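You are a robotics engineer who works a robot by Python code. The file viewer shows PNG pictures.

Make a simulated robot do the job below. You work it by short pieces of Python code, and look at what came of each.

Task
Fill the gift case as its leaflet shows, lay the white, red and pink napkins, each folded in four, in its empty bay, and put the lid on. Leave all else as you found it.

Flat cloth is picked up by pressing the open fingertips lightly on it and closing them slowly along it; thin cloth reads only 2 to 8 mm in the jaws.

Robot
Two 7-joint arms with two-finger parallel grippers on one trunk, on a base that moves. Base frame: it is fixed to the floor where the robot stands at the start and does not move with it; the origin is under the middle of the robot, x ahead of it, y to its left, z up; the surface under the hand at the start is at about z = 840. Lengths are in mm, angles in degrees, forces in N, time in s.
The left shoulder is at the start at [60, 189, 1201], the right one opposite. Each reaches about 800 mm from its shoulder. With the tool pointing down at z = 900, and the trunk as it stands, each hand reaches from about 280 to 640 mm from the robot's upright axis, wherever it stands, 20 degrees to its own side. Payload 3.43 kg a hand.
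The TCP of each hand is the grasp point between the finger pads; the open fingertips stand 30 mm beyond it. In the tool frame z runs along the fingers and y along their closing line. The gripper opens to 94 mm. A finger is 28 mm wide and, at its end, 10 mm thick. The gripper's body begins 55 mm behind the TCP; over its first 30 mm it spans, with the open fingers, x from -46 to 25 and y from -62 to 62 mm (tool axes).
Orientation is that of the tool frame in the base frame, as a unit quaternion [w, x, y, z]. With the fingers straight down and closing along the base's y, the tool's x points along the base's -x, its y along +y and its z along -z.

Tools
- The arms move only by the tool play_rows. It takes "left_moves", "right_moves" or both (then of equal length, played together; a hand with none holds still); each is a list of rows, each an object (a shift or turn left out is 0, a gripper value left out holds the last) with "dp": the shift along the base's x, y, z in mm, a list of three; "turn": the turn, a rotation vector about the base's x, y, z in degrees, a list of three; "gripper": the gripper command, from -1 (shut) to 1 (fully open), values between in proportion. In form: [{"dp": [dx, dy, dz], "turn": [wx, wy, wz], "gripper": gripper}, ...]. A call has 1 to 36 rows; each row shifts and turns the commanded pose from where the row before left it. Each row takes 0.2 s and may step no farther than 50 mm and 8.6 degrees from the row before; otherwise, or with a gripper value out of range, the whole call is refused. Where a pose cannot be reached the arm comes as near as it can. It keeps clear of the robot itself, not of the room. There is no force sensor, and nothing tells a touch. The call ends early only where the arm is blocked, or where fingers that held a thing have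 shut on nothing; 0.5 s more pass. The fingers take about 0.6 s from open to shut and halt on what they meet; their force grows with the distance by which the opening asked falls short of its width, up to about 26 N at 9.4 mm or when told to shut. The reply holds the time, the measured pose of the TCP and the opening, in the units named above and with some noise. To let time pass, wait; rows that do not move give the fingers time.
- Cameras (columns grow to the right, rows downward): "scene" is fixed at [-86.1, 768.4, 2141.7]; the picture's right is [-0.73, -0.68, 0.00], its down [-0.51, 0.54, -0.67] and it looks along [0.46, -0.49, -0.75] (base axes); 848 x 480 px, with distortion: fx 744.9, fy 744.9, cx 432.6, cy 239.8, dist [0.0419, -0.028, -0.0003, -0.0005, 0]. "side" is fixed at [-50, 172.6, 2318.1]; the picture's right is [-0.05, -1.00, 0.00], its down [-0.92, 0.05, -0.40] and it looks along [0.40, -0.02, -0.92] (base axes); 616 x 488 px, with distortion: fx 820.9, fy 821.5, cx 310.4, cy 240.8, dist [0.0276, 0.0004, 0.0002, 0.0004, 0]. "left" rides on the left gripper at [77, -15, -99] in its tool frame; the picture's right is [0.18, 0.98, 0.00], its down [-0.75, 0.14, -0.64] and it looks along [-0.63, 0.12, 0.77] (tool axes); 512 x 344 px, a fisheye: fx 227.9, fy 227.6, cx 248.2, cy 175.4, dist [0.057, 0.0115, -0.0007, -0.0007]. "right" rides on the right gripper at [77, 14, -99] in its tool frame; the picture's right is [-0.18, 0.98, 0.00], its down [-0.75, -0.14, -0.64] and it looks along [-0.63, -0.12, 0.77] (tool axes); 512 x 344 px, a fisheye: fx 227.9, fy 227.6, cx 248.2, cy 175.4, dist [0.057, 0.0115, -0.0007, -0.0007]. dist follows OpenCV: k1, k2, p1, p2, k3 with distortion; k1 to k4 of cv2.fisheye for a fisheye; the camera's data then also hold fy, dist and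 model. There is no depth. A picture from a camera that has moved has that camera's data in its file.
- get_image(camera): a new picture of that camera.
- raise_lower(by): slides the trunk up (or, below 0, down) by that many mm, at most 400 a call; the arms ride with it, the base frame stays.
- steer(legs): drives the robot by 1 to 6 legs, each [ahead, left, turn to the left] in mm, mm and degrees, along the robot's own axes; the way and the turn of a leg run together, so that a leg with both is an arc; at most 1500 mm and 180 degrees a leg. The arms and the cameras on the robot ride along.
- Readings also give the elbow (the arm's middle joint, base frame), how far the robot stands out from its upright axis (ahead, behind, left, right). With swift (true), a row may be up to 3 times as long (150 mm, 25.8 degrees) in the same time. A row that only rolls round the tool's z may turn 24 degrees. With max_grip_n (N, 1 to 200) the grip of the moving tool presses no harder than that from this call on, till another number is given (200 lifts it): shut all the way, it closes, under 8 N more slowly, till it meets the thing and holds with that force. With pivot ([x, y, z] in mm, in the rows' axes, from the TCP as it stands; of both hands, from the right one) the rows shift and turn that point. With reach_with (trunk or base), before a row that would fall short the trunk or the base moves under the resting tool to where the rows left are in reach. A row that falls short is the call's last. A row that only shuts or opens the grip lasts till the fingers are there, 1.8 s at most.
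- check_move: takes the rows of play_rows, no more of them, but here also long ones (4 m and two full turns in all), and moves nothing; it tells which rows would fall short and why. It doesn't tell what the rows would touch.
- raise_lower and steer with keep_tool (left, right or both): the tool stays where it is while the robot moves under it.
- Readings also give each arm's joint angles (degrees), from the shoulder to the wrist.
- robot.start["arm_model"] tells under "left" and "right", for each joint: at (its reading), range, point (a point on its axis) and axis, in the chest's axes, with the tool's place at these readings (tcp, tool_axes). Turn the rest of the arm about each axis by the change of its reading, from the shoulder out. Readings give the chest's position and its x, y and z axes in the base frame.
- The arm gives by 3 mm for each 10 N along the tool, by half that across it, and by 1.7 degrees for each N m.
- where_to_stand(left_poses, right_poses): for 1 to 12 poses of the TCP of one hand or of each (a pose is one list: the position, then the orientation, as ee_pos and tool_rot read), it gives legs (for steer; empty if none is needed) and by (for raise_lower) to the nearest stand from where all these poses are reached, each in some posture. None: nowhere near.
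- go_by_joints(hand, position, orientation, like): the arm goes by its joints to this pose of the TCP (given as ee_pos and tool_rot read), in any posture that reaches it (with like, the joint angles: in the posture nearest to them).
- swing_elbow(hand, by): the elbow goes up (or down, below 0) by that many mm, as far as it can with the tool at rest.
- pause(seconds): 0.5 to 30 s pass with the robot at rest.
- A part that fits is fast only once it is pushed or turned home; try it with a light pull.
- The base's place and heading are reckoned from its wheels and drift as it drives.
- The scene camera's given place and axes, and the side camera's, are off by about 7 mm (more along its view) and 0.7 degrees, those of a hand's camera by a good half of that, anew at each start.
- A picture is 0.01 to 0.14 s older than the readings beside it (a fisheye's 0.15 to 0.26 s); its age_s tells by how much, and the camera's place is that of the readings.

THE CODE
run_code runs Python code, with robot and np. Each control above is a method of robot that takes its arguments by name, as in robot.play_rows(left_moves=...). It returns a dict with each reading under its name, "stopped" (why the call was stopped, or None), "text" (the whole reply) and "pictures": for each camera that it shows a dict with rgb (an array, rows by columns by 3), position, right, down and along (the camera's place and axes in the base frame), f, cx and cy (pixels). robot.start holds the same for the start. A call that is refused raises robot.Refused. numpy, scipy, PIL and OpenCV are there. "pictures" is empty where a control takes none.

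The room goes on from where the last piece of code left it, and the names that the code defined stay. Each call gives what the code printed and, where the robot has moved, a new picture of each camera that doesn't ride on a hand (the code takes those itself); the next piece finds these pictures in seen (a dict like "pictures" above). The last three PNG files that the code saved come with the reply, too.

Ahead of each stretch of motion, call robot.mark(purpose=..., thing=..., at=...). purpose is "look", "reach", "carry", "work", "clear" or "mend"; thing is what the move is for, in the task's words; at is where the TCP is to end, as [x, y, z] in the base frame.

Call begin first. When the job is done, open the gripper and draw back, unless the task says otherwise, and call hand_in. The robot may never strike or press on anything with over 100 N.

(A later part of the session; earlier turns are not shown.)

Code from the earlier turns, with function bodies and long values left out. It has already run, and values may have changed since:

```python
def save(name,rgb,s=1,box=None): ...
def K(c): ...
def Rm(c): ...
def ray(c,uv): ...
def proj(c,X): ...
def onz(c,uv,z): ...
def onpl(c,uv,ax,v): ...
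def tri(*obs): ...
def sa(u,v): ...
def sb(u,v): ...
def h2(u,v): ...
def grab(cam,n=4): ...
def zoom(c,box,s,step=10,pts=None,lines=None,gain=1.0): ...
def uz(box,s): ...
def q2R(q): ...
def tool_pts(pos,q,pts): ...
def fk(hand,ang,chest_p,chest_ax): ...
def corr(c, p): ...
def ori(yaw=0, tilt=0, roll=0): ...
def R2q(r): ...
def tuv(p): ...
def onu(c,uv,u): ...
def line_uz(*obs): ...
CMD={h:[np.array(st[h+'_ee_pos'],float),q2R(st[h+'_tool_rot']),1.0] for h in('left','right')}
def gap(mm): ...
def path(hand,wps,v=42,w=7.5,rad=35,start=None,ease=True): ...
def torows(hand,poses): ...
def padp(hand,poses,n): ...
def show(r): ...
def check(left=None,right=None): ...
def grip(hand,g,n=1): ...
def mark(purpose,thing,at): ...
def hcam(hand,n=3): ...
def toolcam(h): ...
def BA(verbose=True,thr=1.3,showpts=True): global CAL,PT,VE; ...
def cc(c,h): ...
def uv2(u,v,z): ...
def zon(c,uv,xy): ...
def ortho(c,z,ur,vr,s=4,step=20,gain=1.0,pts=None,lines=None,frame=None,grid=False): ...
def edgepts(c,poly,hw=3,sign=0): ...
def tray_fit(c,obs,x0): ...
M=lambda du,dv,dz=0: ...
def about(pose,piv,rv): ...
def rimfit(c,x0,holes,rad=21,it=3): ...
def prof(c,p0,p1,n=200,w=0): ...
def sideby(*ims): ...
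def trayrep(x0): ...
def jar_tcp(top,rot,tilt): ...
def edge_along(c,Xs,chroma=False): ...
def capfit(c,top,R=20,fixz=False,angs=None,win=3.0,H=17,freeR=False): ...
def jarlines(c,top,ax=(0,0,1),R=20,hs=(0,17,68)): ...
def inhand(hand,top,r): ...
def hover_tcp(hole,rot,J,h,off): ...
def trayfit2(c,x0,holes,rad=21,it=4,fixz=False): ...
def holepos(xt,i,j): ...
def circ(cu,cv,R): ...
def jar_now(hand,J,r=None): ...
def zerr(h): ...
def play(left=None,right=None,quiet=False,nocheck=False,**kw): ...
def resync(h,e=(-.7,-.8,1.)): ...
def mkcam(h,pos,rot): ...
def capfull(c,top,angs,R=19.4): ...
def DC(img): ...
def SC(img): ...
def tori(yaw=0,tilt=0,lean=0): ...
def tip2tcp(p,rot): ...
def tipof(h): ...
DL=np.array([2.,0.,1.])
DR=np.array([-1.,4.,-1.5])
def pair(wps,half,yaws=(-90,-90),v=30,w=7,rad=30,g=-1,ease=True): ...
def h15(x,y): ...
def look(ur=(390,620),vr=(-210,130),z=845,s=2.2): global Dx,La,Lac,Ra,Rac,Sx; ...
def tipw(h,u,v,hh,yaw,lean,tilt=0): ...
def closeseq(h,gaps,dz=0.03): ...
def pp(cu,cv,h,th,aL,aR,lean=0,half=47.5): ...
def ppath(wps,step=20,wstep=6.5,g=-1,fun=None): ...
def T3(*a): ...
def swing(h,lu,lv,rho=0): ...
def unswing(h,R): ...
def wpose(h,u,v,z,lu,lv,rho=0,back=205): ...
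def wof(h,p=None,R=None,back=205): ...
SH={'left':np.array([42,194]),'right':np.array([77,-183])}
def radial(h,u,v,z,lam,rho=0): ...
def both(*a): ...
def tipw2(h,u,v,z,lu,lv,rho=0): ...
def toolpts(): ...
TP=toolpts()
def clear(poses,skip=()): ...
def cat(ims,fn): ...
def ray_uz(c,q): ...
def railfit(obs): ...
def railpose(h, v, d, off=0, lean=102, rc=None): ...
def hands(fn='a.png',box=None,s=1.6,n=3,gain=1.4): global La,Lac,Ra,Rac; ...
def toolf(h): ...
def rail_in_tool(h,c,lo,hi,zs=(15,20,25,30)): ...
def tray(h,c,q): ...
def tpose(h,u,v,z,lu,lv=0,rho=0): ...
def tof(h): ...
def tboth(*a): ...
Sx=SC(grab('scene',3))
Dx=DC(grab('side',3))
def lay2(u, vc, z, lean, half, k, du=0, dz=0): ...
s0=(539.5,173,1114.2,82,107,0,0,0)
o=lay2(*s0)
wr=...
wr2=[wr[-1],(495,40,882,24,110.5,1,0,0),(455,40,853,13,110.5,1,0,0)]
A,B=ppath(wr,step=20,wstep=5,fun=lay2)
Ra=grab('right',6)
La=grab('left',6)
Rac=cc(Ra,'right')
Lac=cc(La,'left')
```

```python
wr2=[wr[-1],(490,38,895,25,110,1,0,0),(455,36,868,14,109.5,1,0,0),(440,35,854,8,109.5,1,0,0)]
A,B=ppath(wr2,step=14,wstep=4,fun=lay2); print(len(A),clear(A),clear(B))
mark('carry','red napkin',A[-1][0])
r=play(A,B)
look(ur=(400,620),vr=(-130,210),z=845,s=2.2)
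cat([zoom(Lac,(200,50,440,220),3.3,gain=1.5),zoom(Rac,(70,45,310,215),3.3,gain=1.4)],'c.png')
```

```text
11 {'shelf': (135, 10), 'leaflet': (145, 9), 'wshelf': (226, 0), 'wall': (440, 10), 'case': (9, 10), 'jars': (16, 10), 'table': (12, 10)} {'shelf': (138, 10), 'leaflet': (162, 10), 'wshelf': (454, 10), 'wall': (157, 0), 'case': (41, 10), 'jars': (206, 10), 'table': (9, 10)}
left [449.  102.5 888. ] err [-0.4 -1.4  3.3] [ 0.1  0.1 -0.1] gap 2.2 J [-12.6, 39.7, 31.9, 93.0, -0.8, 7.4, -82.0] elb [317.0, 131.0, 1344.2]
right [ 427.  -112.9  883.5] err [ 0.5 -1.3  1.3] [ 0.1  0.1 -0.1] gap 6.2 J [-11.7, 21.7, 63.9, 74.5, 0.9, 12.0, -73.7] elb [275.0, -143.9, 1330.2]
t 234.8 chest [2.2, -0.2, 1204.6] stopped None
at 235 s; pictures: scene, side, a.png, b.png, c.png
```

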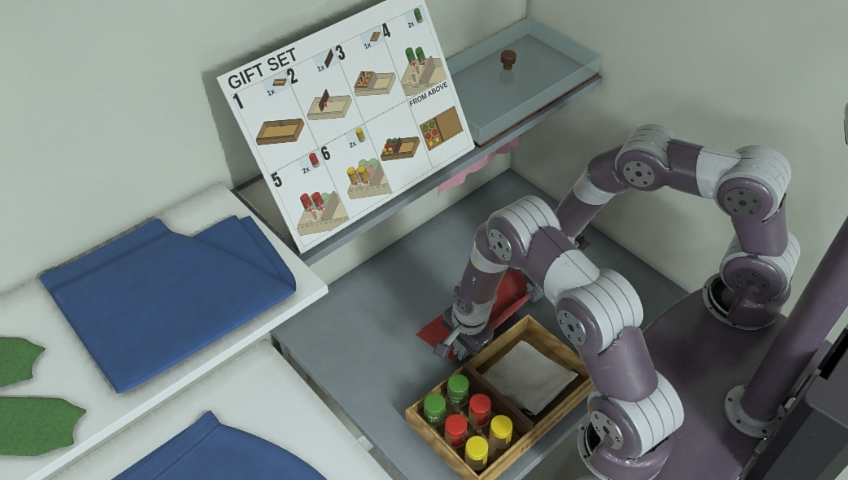

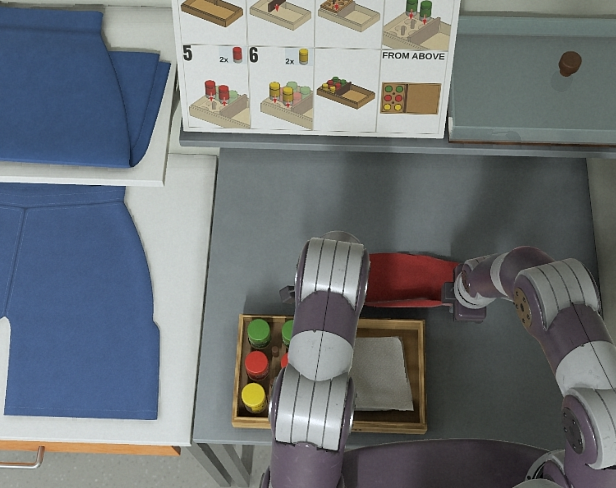

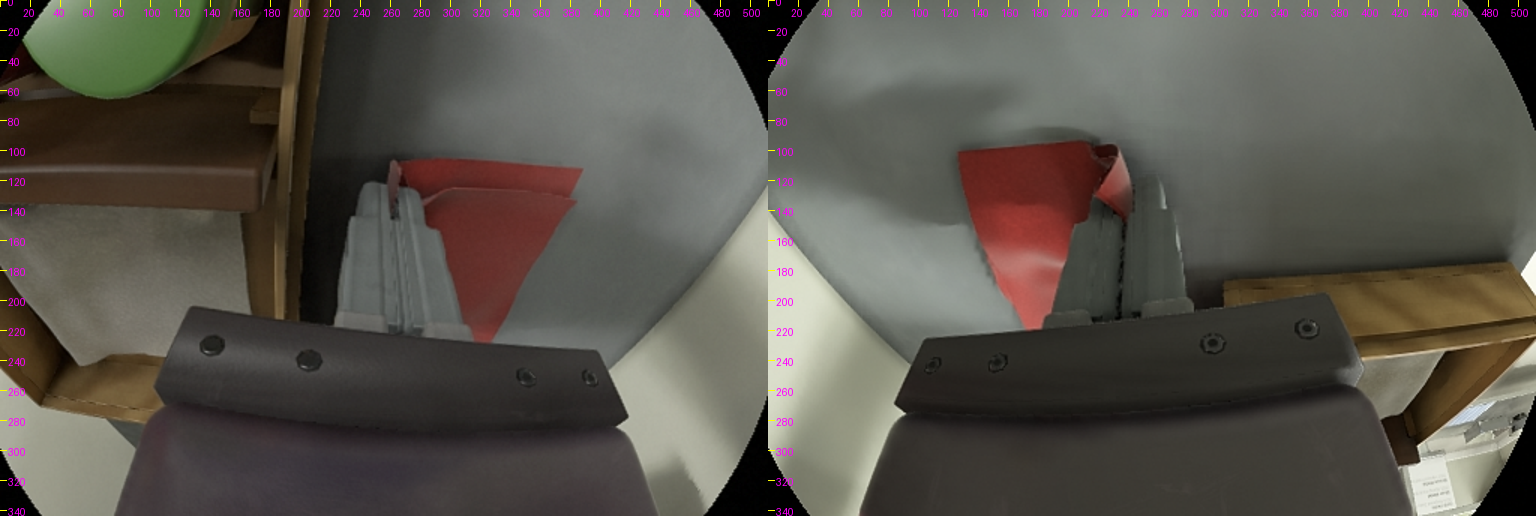

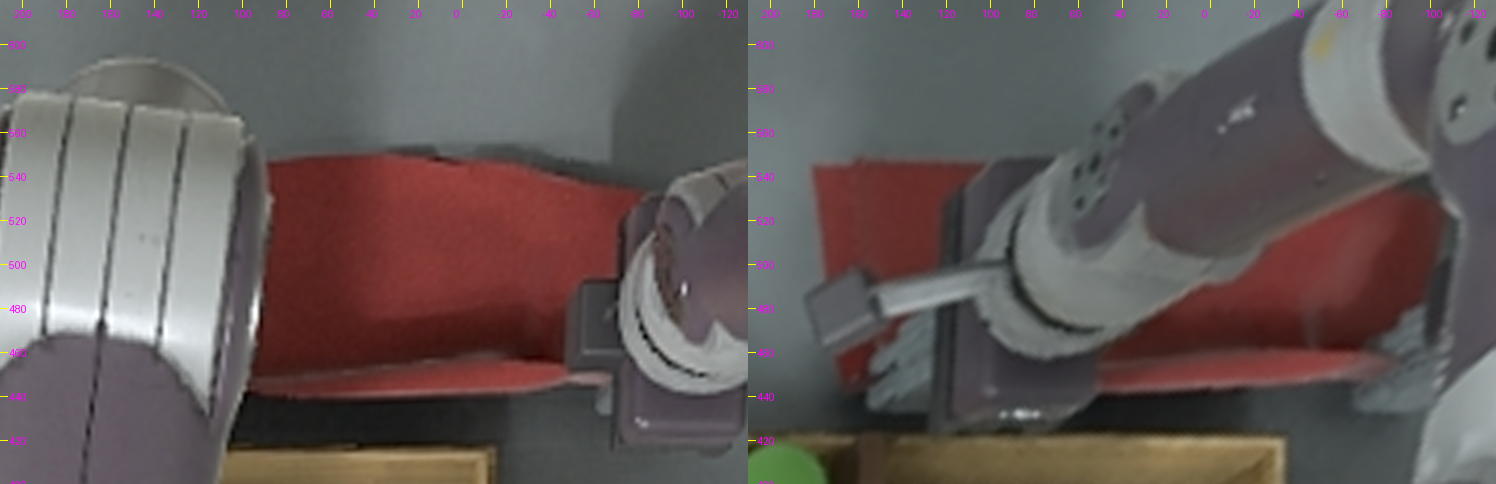

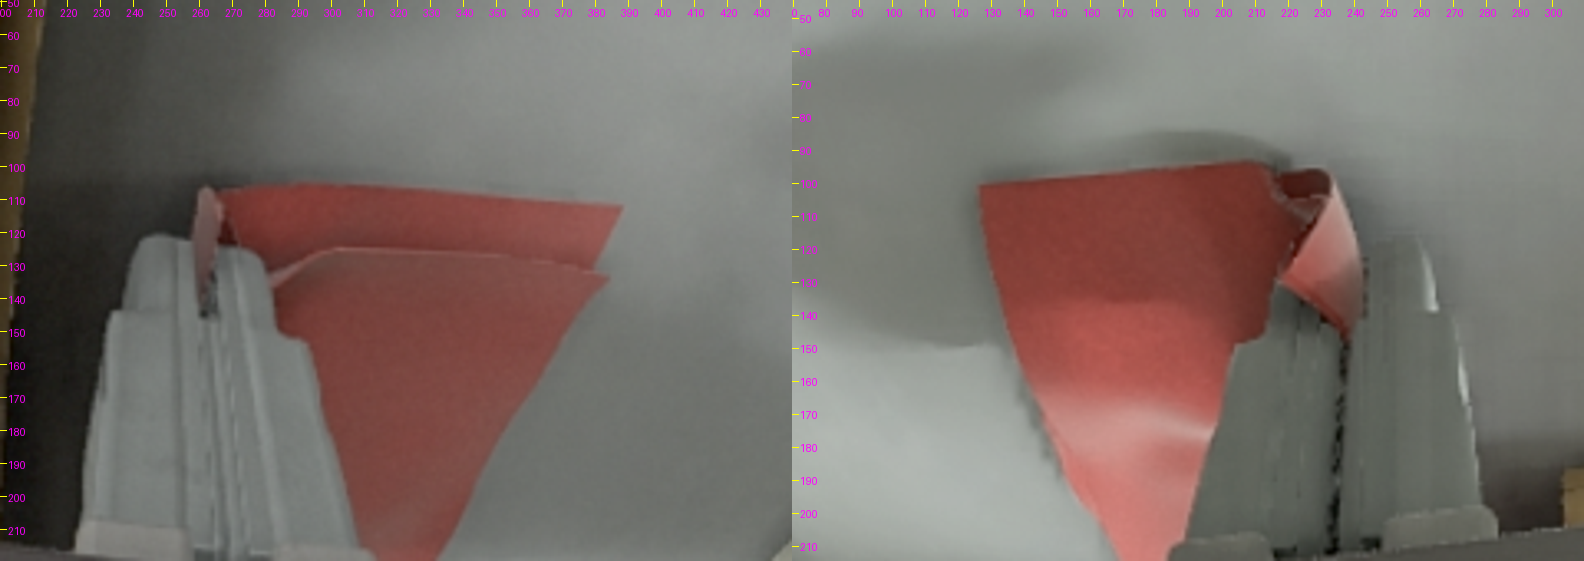

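```python
g24=gap(24); g38=gap(38)
pL,RL,_=CMD['left']; pR,RR,_=CMD['right']
up=lambda p,dz:p+np.array([0,0,dz])
pl=[(up(pL,-4),RL,-1),(up(pL,-4),RL,g24)]; pr=[(up(pR,-4),RR,-1),(up(pR,-4),RR,g24)]
A=path('left',[(up(pL,36),RL,g24),(*tipw('left',495,105,52,-135,4),g38),(*tipw('left',533,36,36,-180,0),g38)],v=26,w=7.5,rad=15,start=pl[-1])
B=path('right',[(up(pR,40),RR,g24),(*tipw('right',446,-35,56,45,13),g38),(*tipw('right',450,36,38,0,18),g38)],v=26,w=7.5,rad=15,start=pr[-1])
print(len(A),len(B),clear(A),clear(B))
def mutual(A,B):
    n=max(len(A),len(B)); out=[]
    for i in range(n):
        a=A[min(i,len(A)-1)]; b=B[min(i,len(B)-1)]
        P=a[0]+a[1].apply(TP); Q=b[0]+b[1].apply(TP)
        out.append(round(np.linalg.norm(P[:,None]-Q[None],axis=2).min()))
    return out
print(mutual(A,B)); print(check(pl+A,pr+B))
```

```text
15 15 {'shelf': (62, 8), 'leaflet': (76, 8), 'wshelf': (228, 2), 'wall': (315, 14), 'case': (9, 0), 'jars': (25, 0), 'table': (22, 0)} {'shelf': (116, 1), 'leaflet': (137, 2), 'wshelf': (343, 14), 'wall': (169, 0), 'case': (15, 8), 'jars': (84, 14), 'table': (19, 0)}
[127, 126, 116, 105, 95, 81, 69, 59, 48, 40, 32, 26, 19, 21, 25]
every row is in reach
at 235 s; pictures: scene, side
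```

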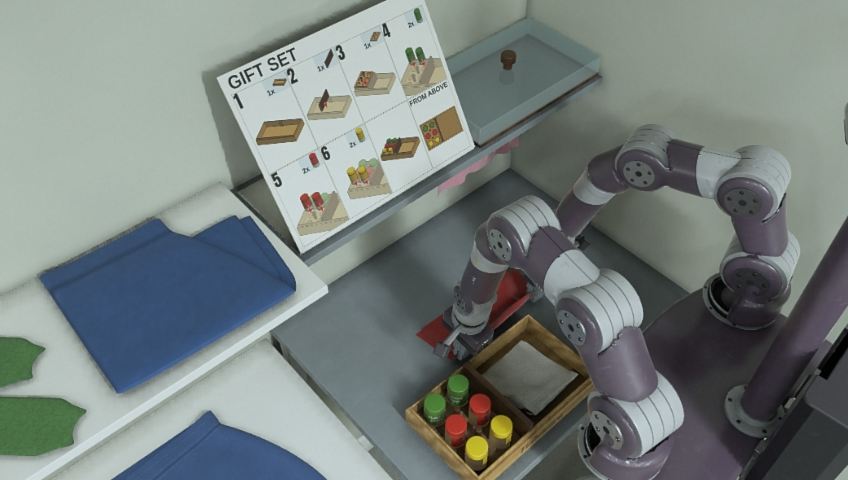

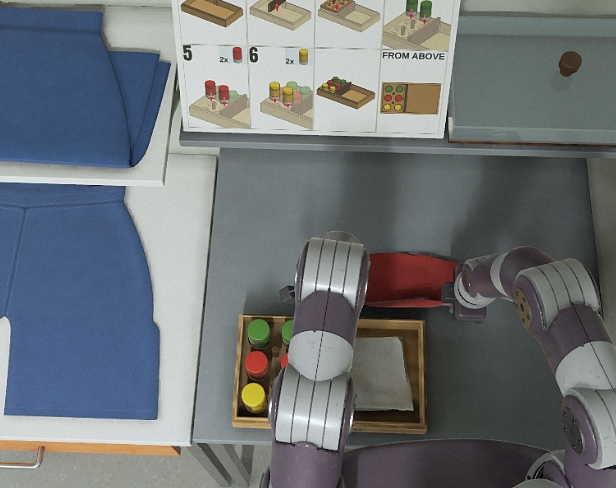

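```python
g20=gap(20); g26=gap(26)
pl=[(pL+M(2,0,-2),RL,g20),(pL+M(3,0,-2),RL,g20),(pL+M(4,0,2),RL,g20)]; pr=[(pR+M(0,0,-2),RR,g26),(pR+M(0,0,-3),RR,g26),(pR+M(0,0,1),RR,g26)]
print(M(2,0,-2))
A=path('left',[(pL+M(6,0,38),RL,g20),(*tipw('left',495,105,54,-135,4),g38),(*tipw('left',533,36,36,-180,0),g38)],v=26,w=7.5,rad=15,start=pl[-1])
B=path('right',[(up(pR,42),RR,g26),(*tipw('right',446,-35,58,45,13),g38),(*tipw('right',450,36,38,0,18),g38)],v=26,w=7.5,rad=15,start=pr[-1])
mark('clear','red napkin',A[3][0])
r=play(pl+A[:4],pr+B[:4])
look(ur=(400,620),vr=(-130,210),z=845,s=2.2)
cat([zoom(Lac,(200,50,440,220),3.3,gain=1.5),zoom(Rac,(70,45,310,215),3.3,gain=1.4)],'c.png')
```

```text
[ 2.  -0.2 -2. ]
left [470.4  86.6 926.9] err [-0.8 -1.9  3.4] [-0.3  0.3 -0. ] gap 26.2 J [-13.8, 38.0, 27.3, 90.7, 1.5, 17.6, -98.0] elb [309.0, 127.9, 1365.2]
right [429.3 -99.6 925.6] err [ 0.6 -0.6  0.9] [ 0. -0. -0.] gap 29.1 J [-14.3, 14.1, 62.6, 79.1, -4.8, 14.5, -51.8] elb [255.0, -139.0, 1360.9]
t 237.7 chest [2.2, -0.1, 1204.6] stopped None
at 238 s; pictures: scene, side, a.png, b.png, c.png
```

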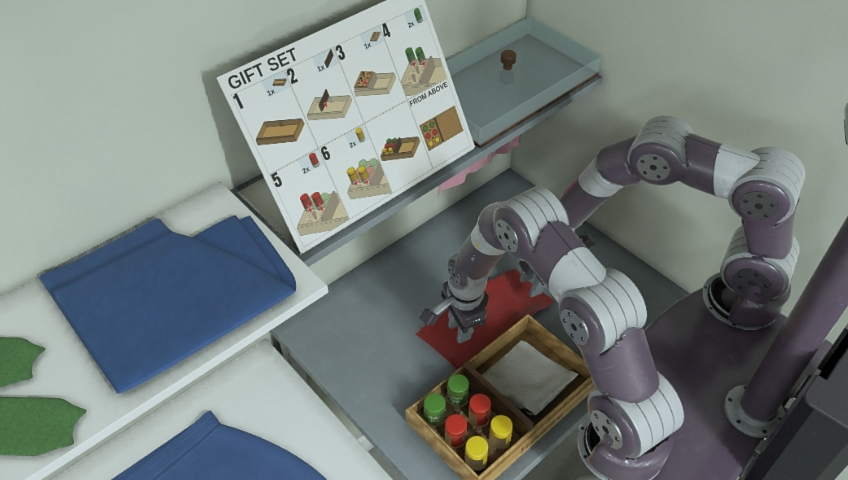

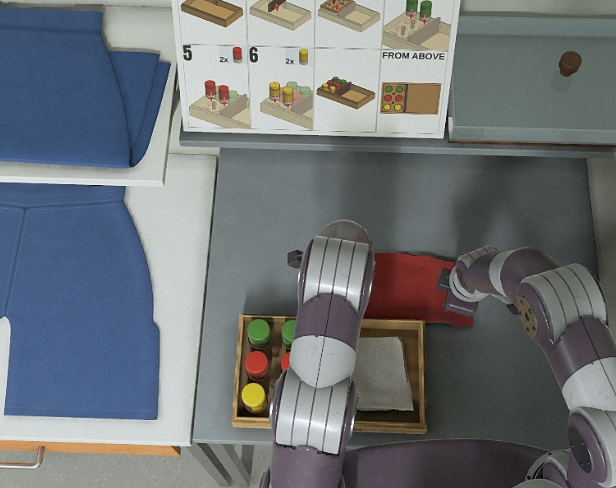

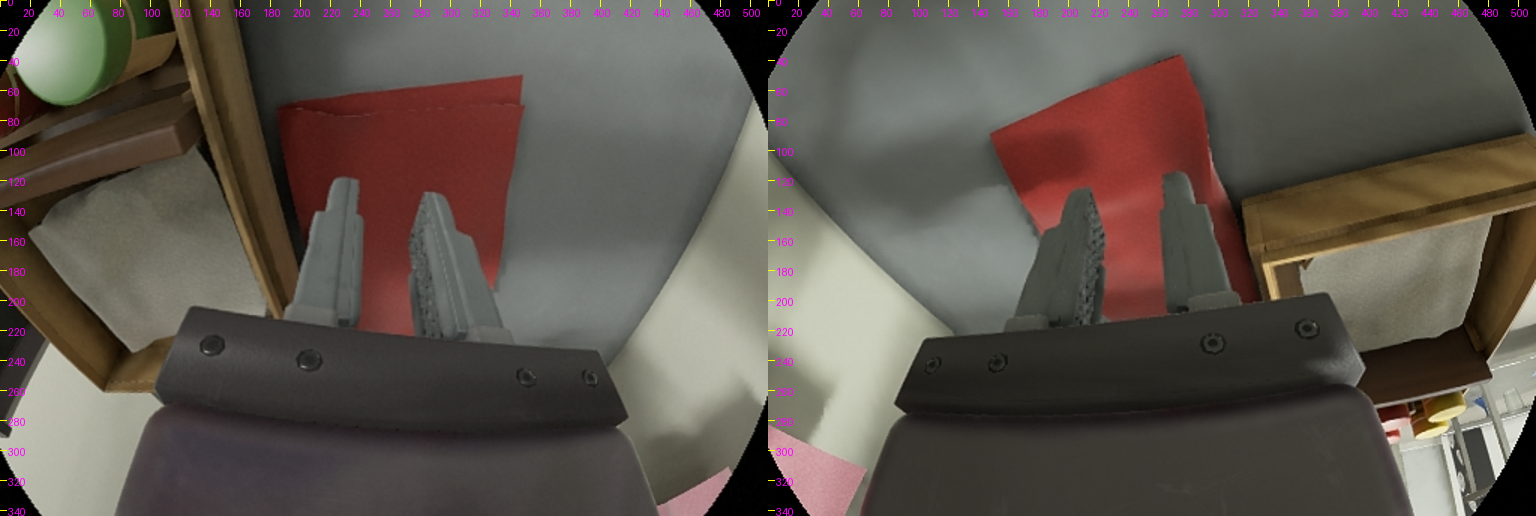

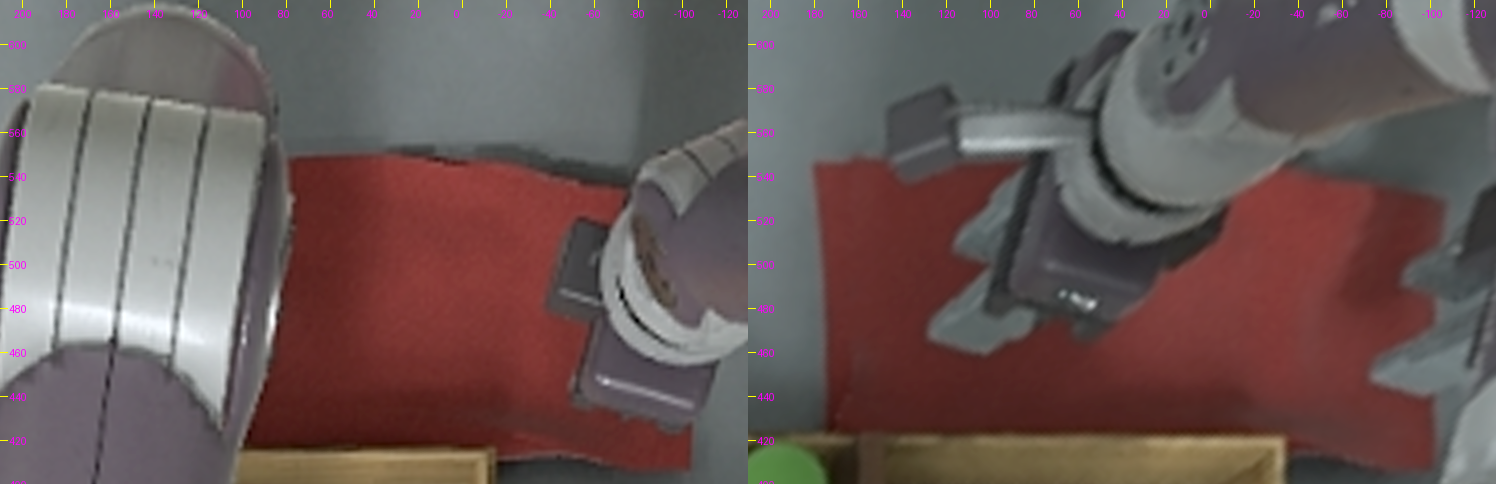

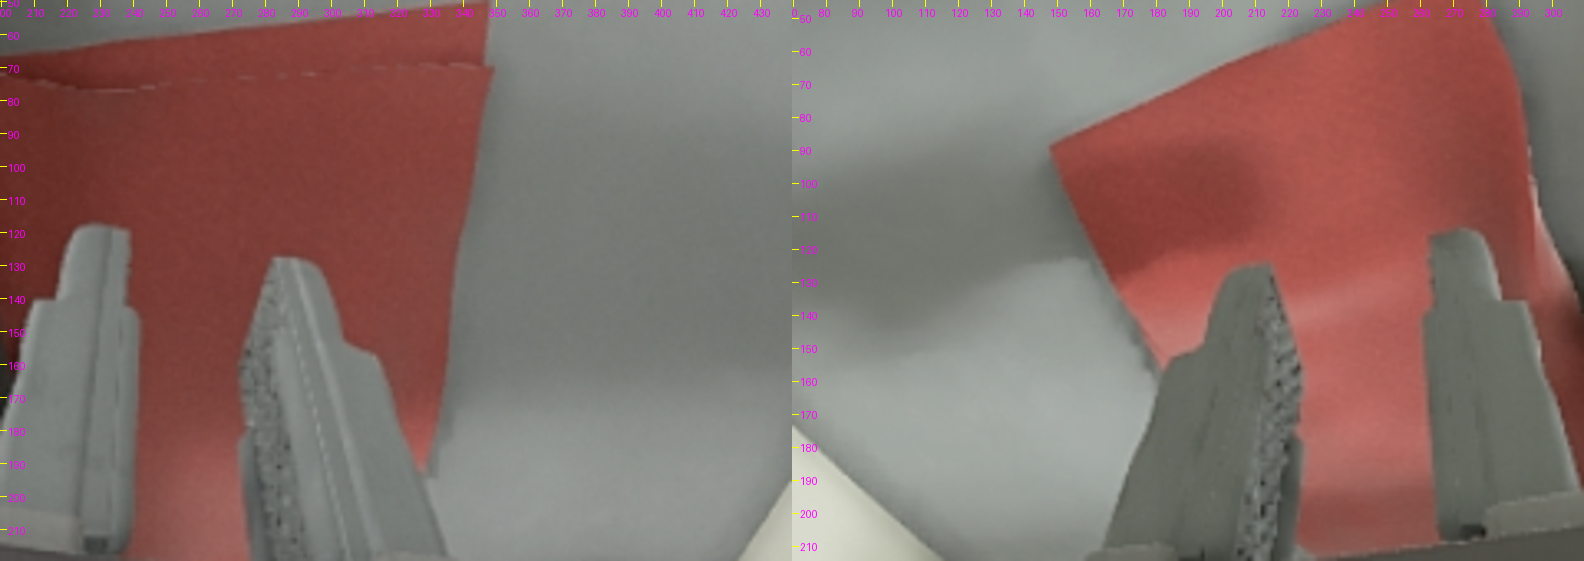

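```python
mark('reach','red napkin',A[-1][0])
r=play(A[4:],B[4:])
look(ur=(400,620),vr=(-130,210),z=845,s=2.2)
ortho(Lac,843,(470,600),(-130,200),s=3.5,gain=1.5).save('c.png')
```

```text
left [535.5 -14.8 909.8] err [-0.5 -1.2  2.8] [ 0.4  0.2 -0.3] gap 37.3 J [-23.3, 62.2, 13.0, 60.5, -0.3, 44.5, -162.1] elb [338.0, 69.1, 1286.0]
right [442.3  -0.6 906.5] err [0.8 0.2 1.5] [0.1 0.1 0.1] gap 37.1 J [-31.4, 13.2, 83.6, 48.6, -28.7, 22.4, 62.2] elb [222.0, -89.9, 1306.1]
t 241.1 chest [2.4, -0.2, 1204.6] stopped None
at 241 s; pictures: scene, side, a.png, b.png, c.png
```

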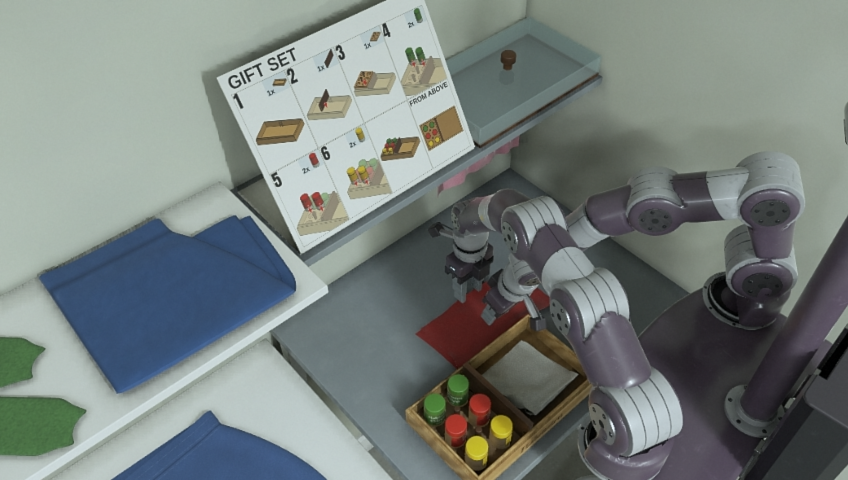

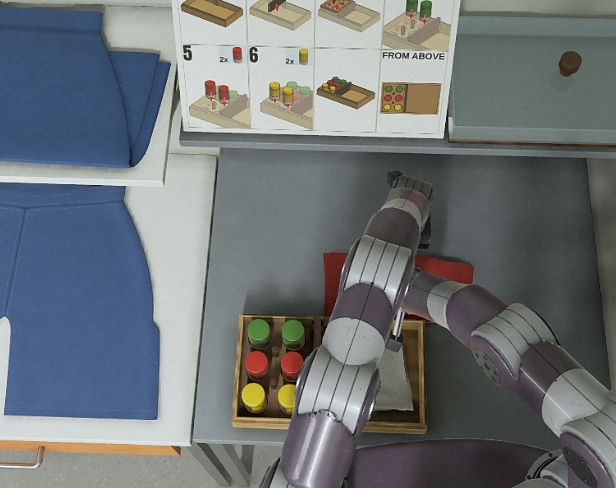

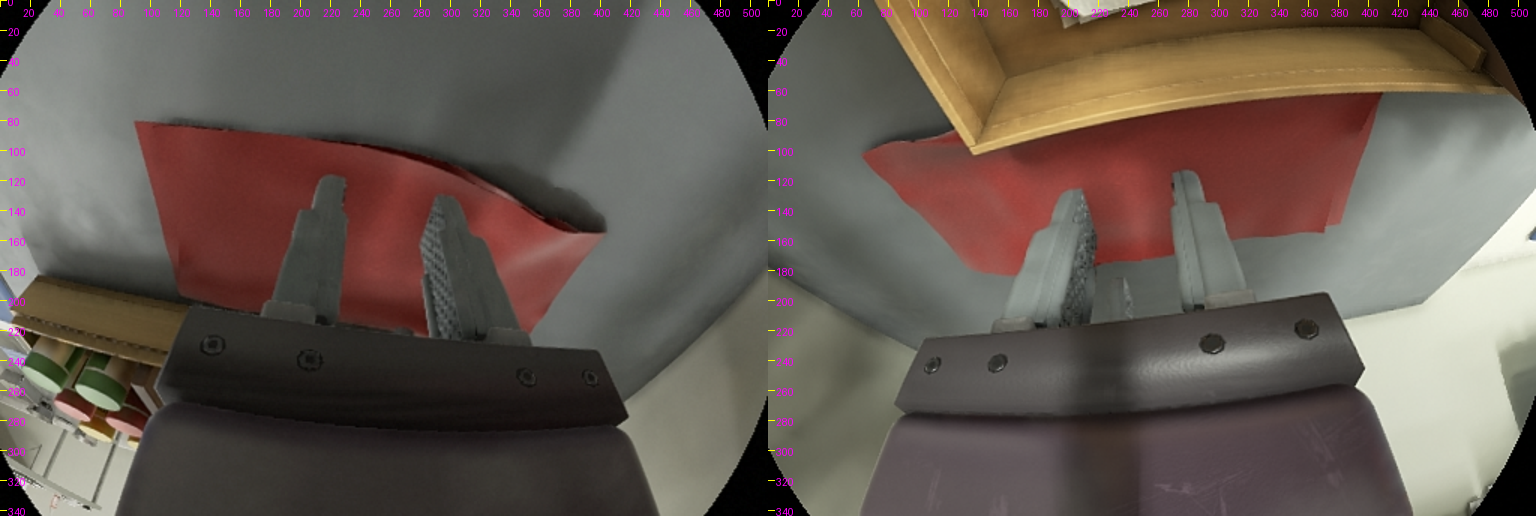

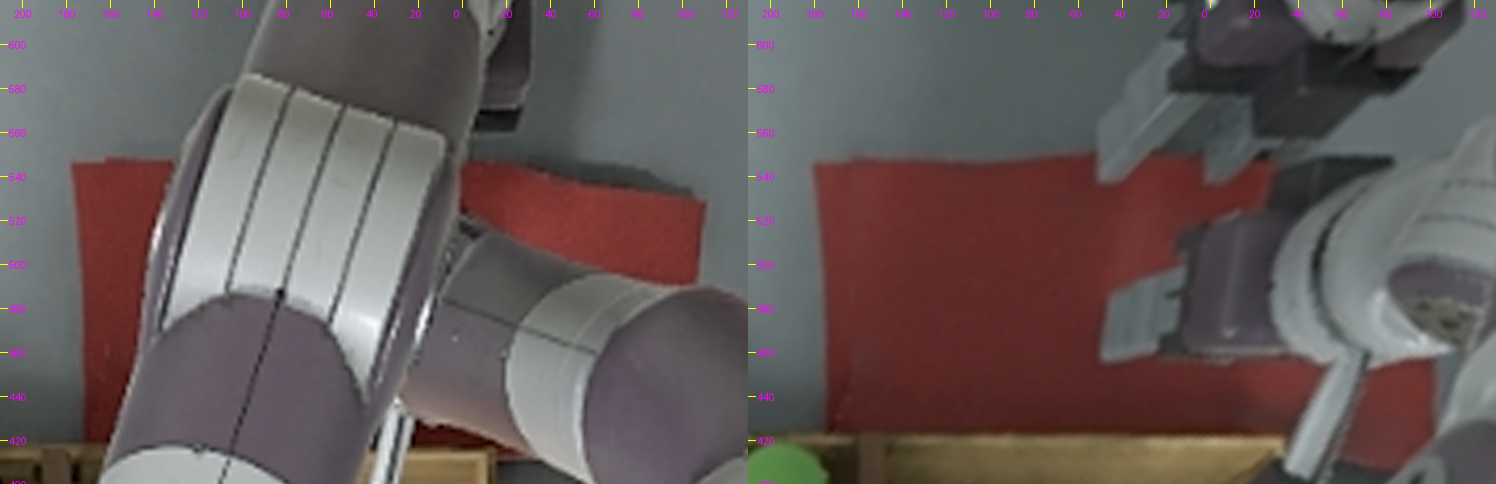

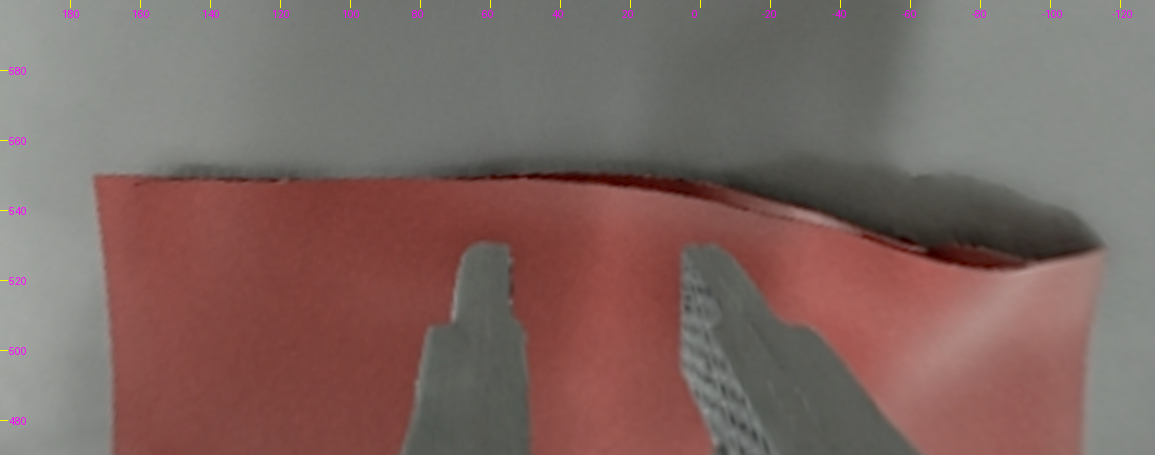

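```python
A=path('left',[(*tipw('left',532,34,0.0,-180,0),g38)],v=13)
B=path('right',[(*tipw('right',449,35,2.4,0,17),g38)],v=13)
print(clear(B),mutual(A,B))
zoom(Lac,(250,80,420,180),7,gain=1.8).save('c.png')
mark('reach','red napkin',A[-1][0])
r=play(A,B)
hands()
```

```text
{'shelf': (160, 0), 'leaflet': (168, 0), 'wshelf': (345, 0), 'wall': (318, 1), 'case': (10, 3), 'jars': (78, 3), 'table': (0, 3)} [25, 24, 24, 24]
left [534.1 -16.5 875. ] err [-0.8 -1.   4. ] [ 0.2  0.2 -0.3] gap 37.3 J [-23.6, 67.3, 13.2, 57.3, -0.3, 42.4, -161.8] elb [343.1, 64.7, 1258.0]
right [441.2  -1.6 872.4] err [0.2 0.1 2.8] [ 0.1 -0.  -0. ] gap 37.1 J [-31.1, 20.6, 83.6, 44.0, -30.3, 20.3, 64.0] elb [231.8, -85.0, 1280.8]
t 242.3 chest [1.7, -0.1, 1204.6] stopped None
at 242 s; pictures: scene, side, c.png, a.png
```

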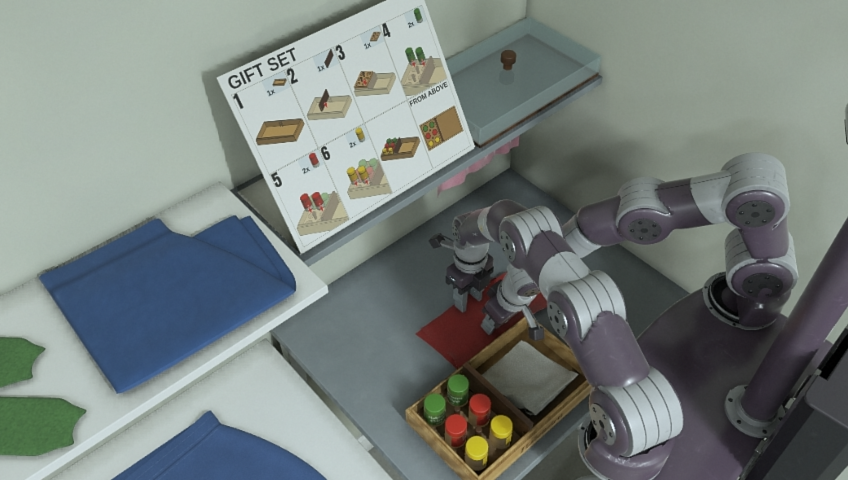

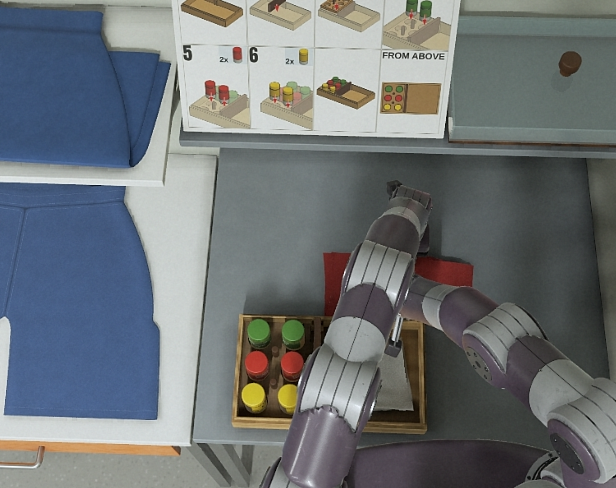

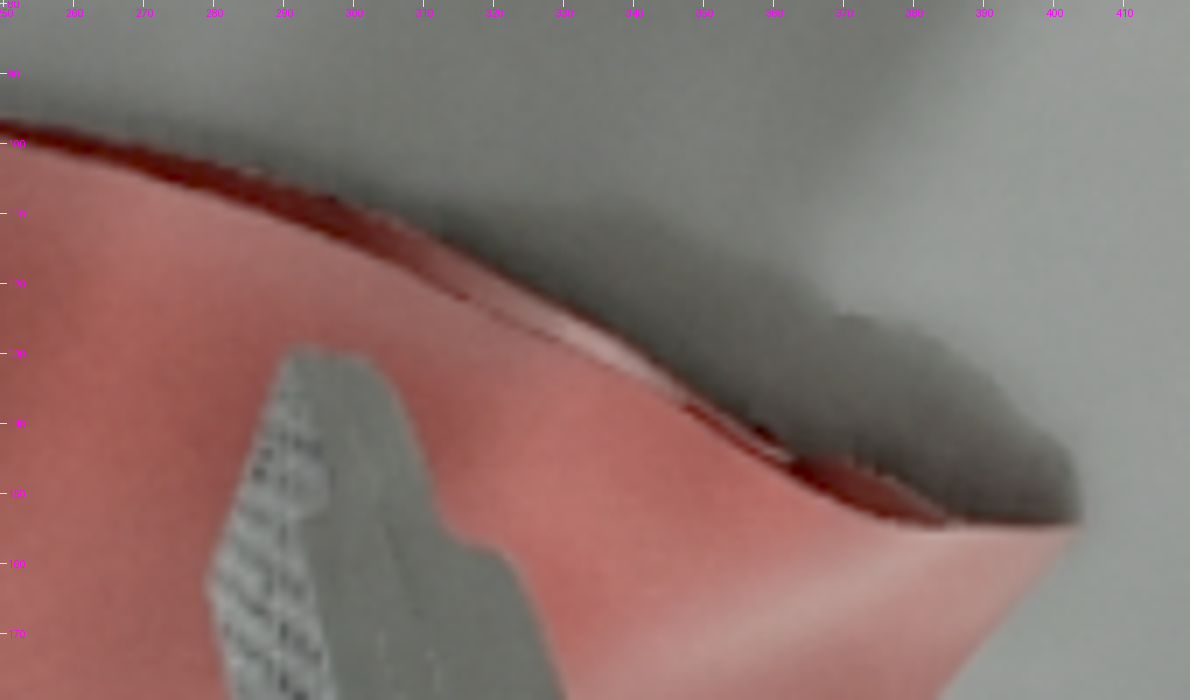

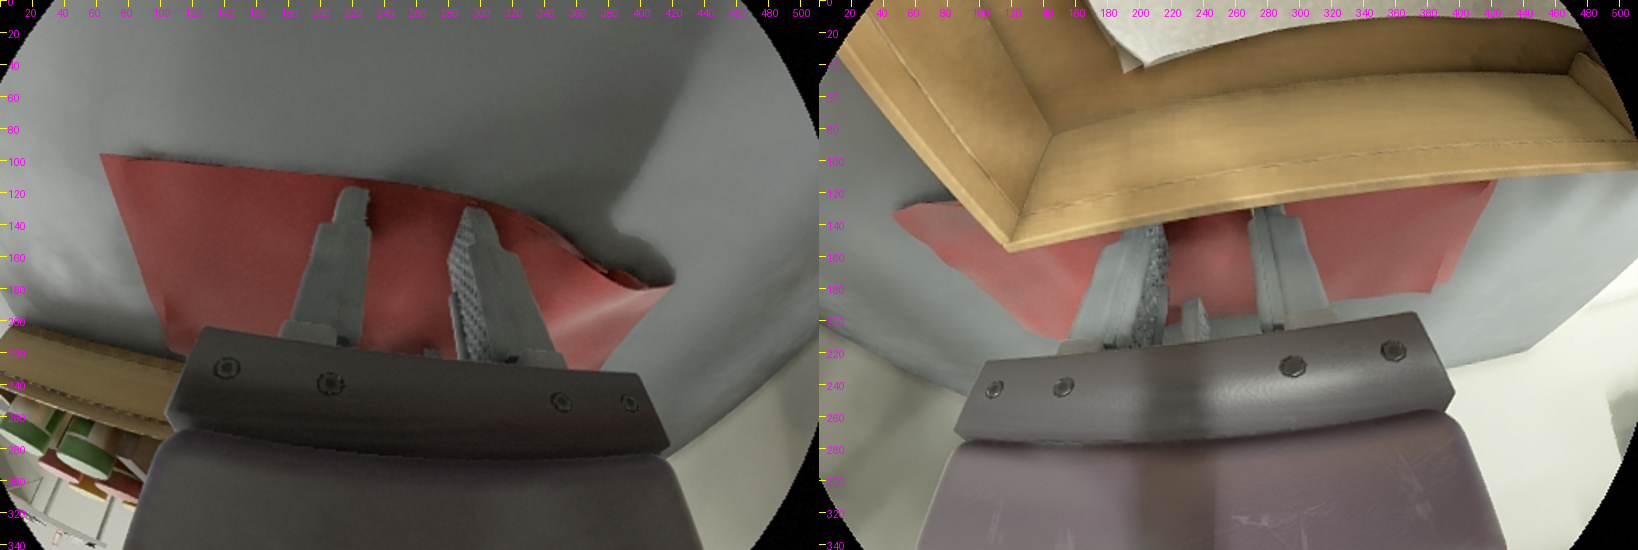

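```python
mark('work','red napkin',CMD['left'][0])
gs=[gap(28),gap(18),-1]
r=play([(CMD['left'][0],CMD['left'][1],g) for g in gs],[(CMD['right'][0],CMD['right'][1],g) for g in gs],max_grip_n=22)
look(ur=(400,620),vr=(-130,210),z=845,s=2.2)
cat([zoom(Lac,(200,90,330,200),6,gain=1.8),zoom(Rac,(170,100,300,210),6,gain=1.6)],'c.png')
```

```text
left [534.  -16.  874.8] err [-0.9 -0.5  3.8] [0.  0.2 0.1] gap 1.9 J [-23.4, 67.1, 13.4, 57.6, 0.1, 42.1, -161.8] elb [343.1, 66.1, 1259.0]
right [441.7  -1.8 872.6] err [ 0.7 -0.1  3. ] [ 0.2 -0.2  0. ] gap 1.9 J [-31.0, 20.5, 83.7, 44.1, -30.3, 20.1, 64.0] elb [231.8, -85.0, 1280.8]
t 244.1 chest [1.9, -0.2, 1204.5] stopped None
at 244 s; pictures: scene, side, a.png, b.png, c.png
```

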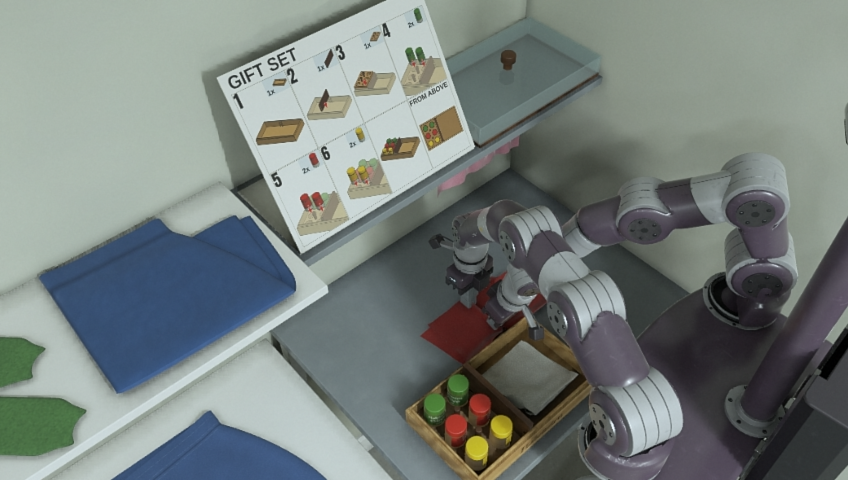

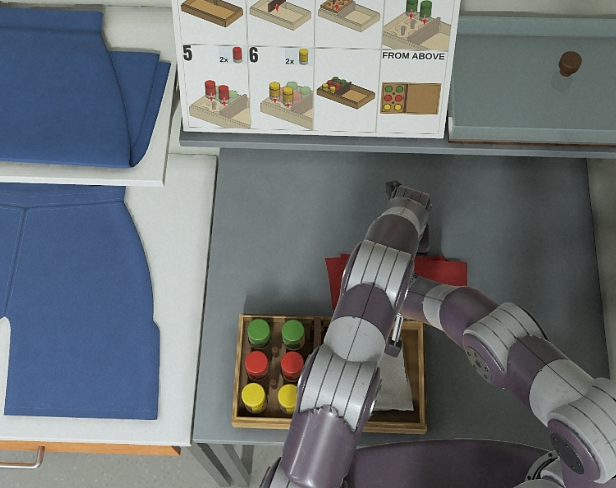

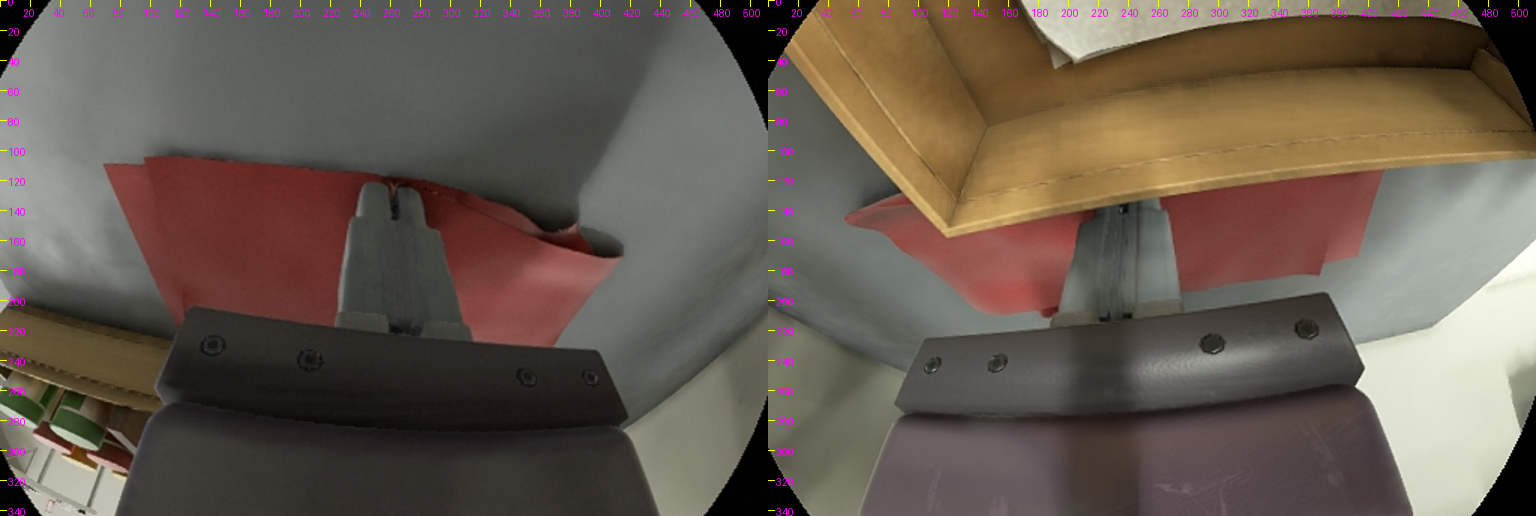

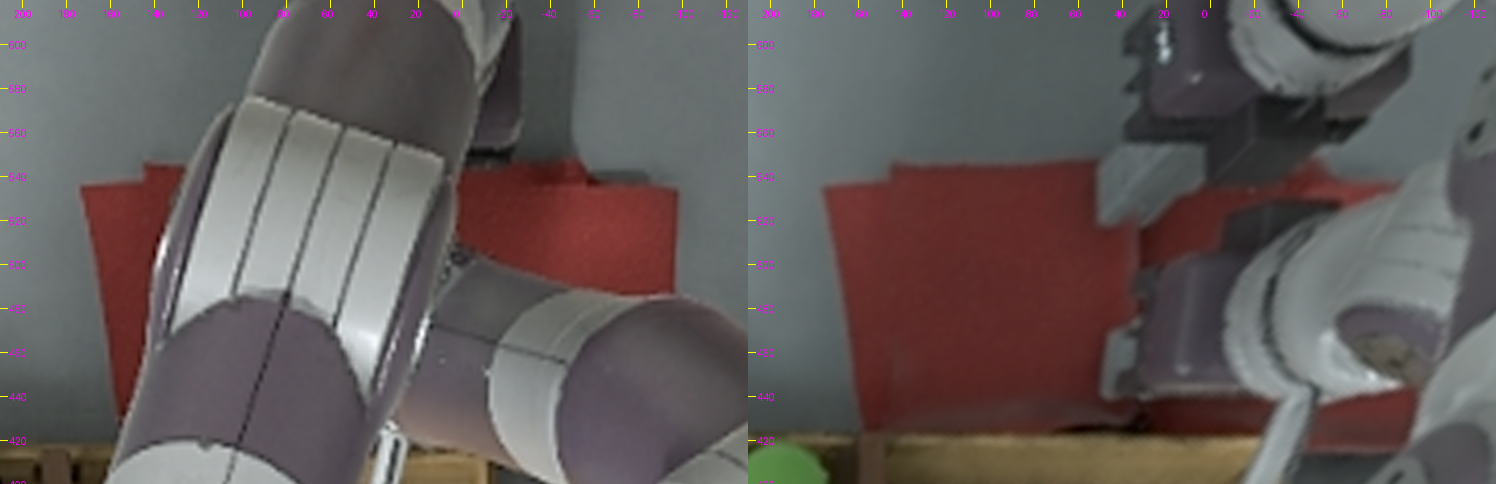

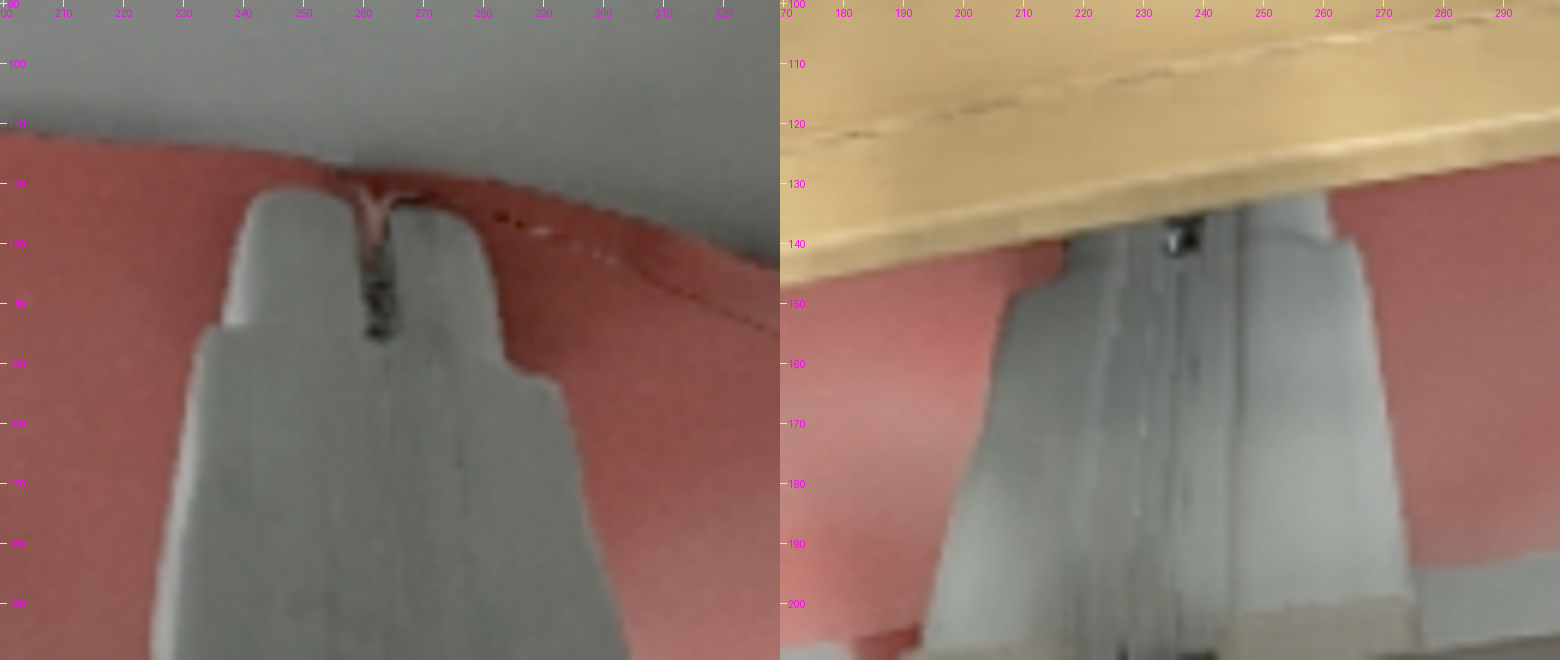

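```python
Lac=cc(grab('left',8),'left')
ortho(Lac,842,(505,575),(-70,130),s=7,gain=2.0,step=10).save('a.png')
p,R=toolf('left'); print(tuv(p+R.apply([14,0,30])))
```

```text
[547.1  33.4 844.7]
at 244 s; pictures: a.png
```

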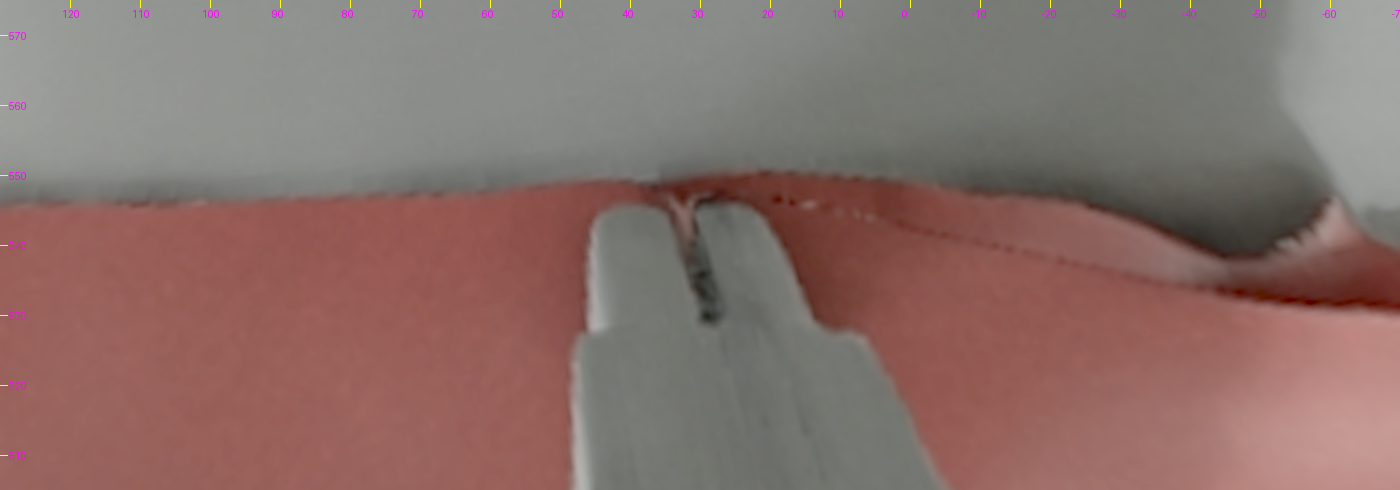

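```python
A=[(*tipw('left',532-4*i,34,0.4,-180,0),-1) for i in (1,2,3)]
B=[(*tipw('right',449-3.4*i,35,2.4-0.55*i,0,17-3*i),-1) for i in (1,2,3)]
A+= [(*tipw('left',520,34,0.4,-180,0),gap(20)),(*tipw('left',520,34,0.4,-180,0),g38),(*tipw('left',522,34,9,-180,-1),g38),(*tipw('left',533,34,10,-180,-4),g38)]
B+= [B[-1]]*4
print(clear(B),mutual(A,B),check(A+[(*tipw('left',535,34,0,-180,-5),g38)],B+[B[-1]]))
mark('mend','red napkin',A[-1][0])
r=play(A,B)
hands()
ortho(Lac,842,(505,575),(-70,130),s=7,gain=2.0,step=10).save('b.png')
```

```text
{'shelf': (149, 2), 'leaflet': (160, 2), 'wshelf': (346, 2), 'wall': (318, 0), 'case': (9, 2), 'jars': (78, 6), 'table': (0, 0)} [18, 12, 8, 8, 8, 11, 26] every row is in reach
left [537.7 -16.2 884. ] err [-0.2 -0.4  3.1] [ 0.1  0.4 -0.2] gap 37.9 J [-22.8, 70.5, 9.9, 52.8, 1.6, 50.9, -163.7] elb [348.0, 68.1, 1249.7]
right [436.9  -1.3 872.7] err [ 1.5 -0.1  3.7] [ 0.1 -0.5 -0.1] gap 1.9 J [-28.8, 26.3, 72.4, 49.8, -11.2, 24.7, 44.2] elb [254.0, -82.1, 1289.0]
t 246.4 chest [2.7, -0.1, 1204.3] stopped None
at 246 s; pictures: scene, side, a.png, b.png
```

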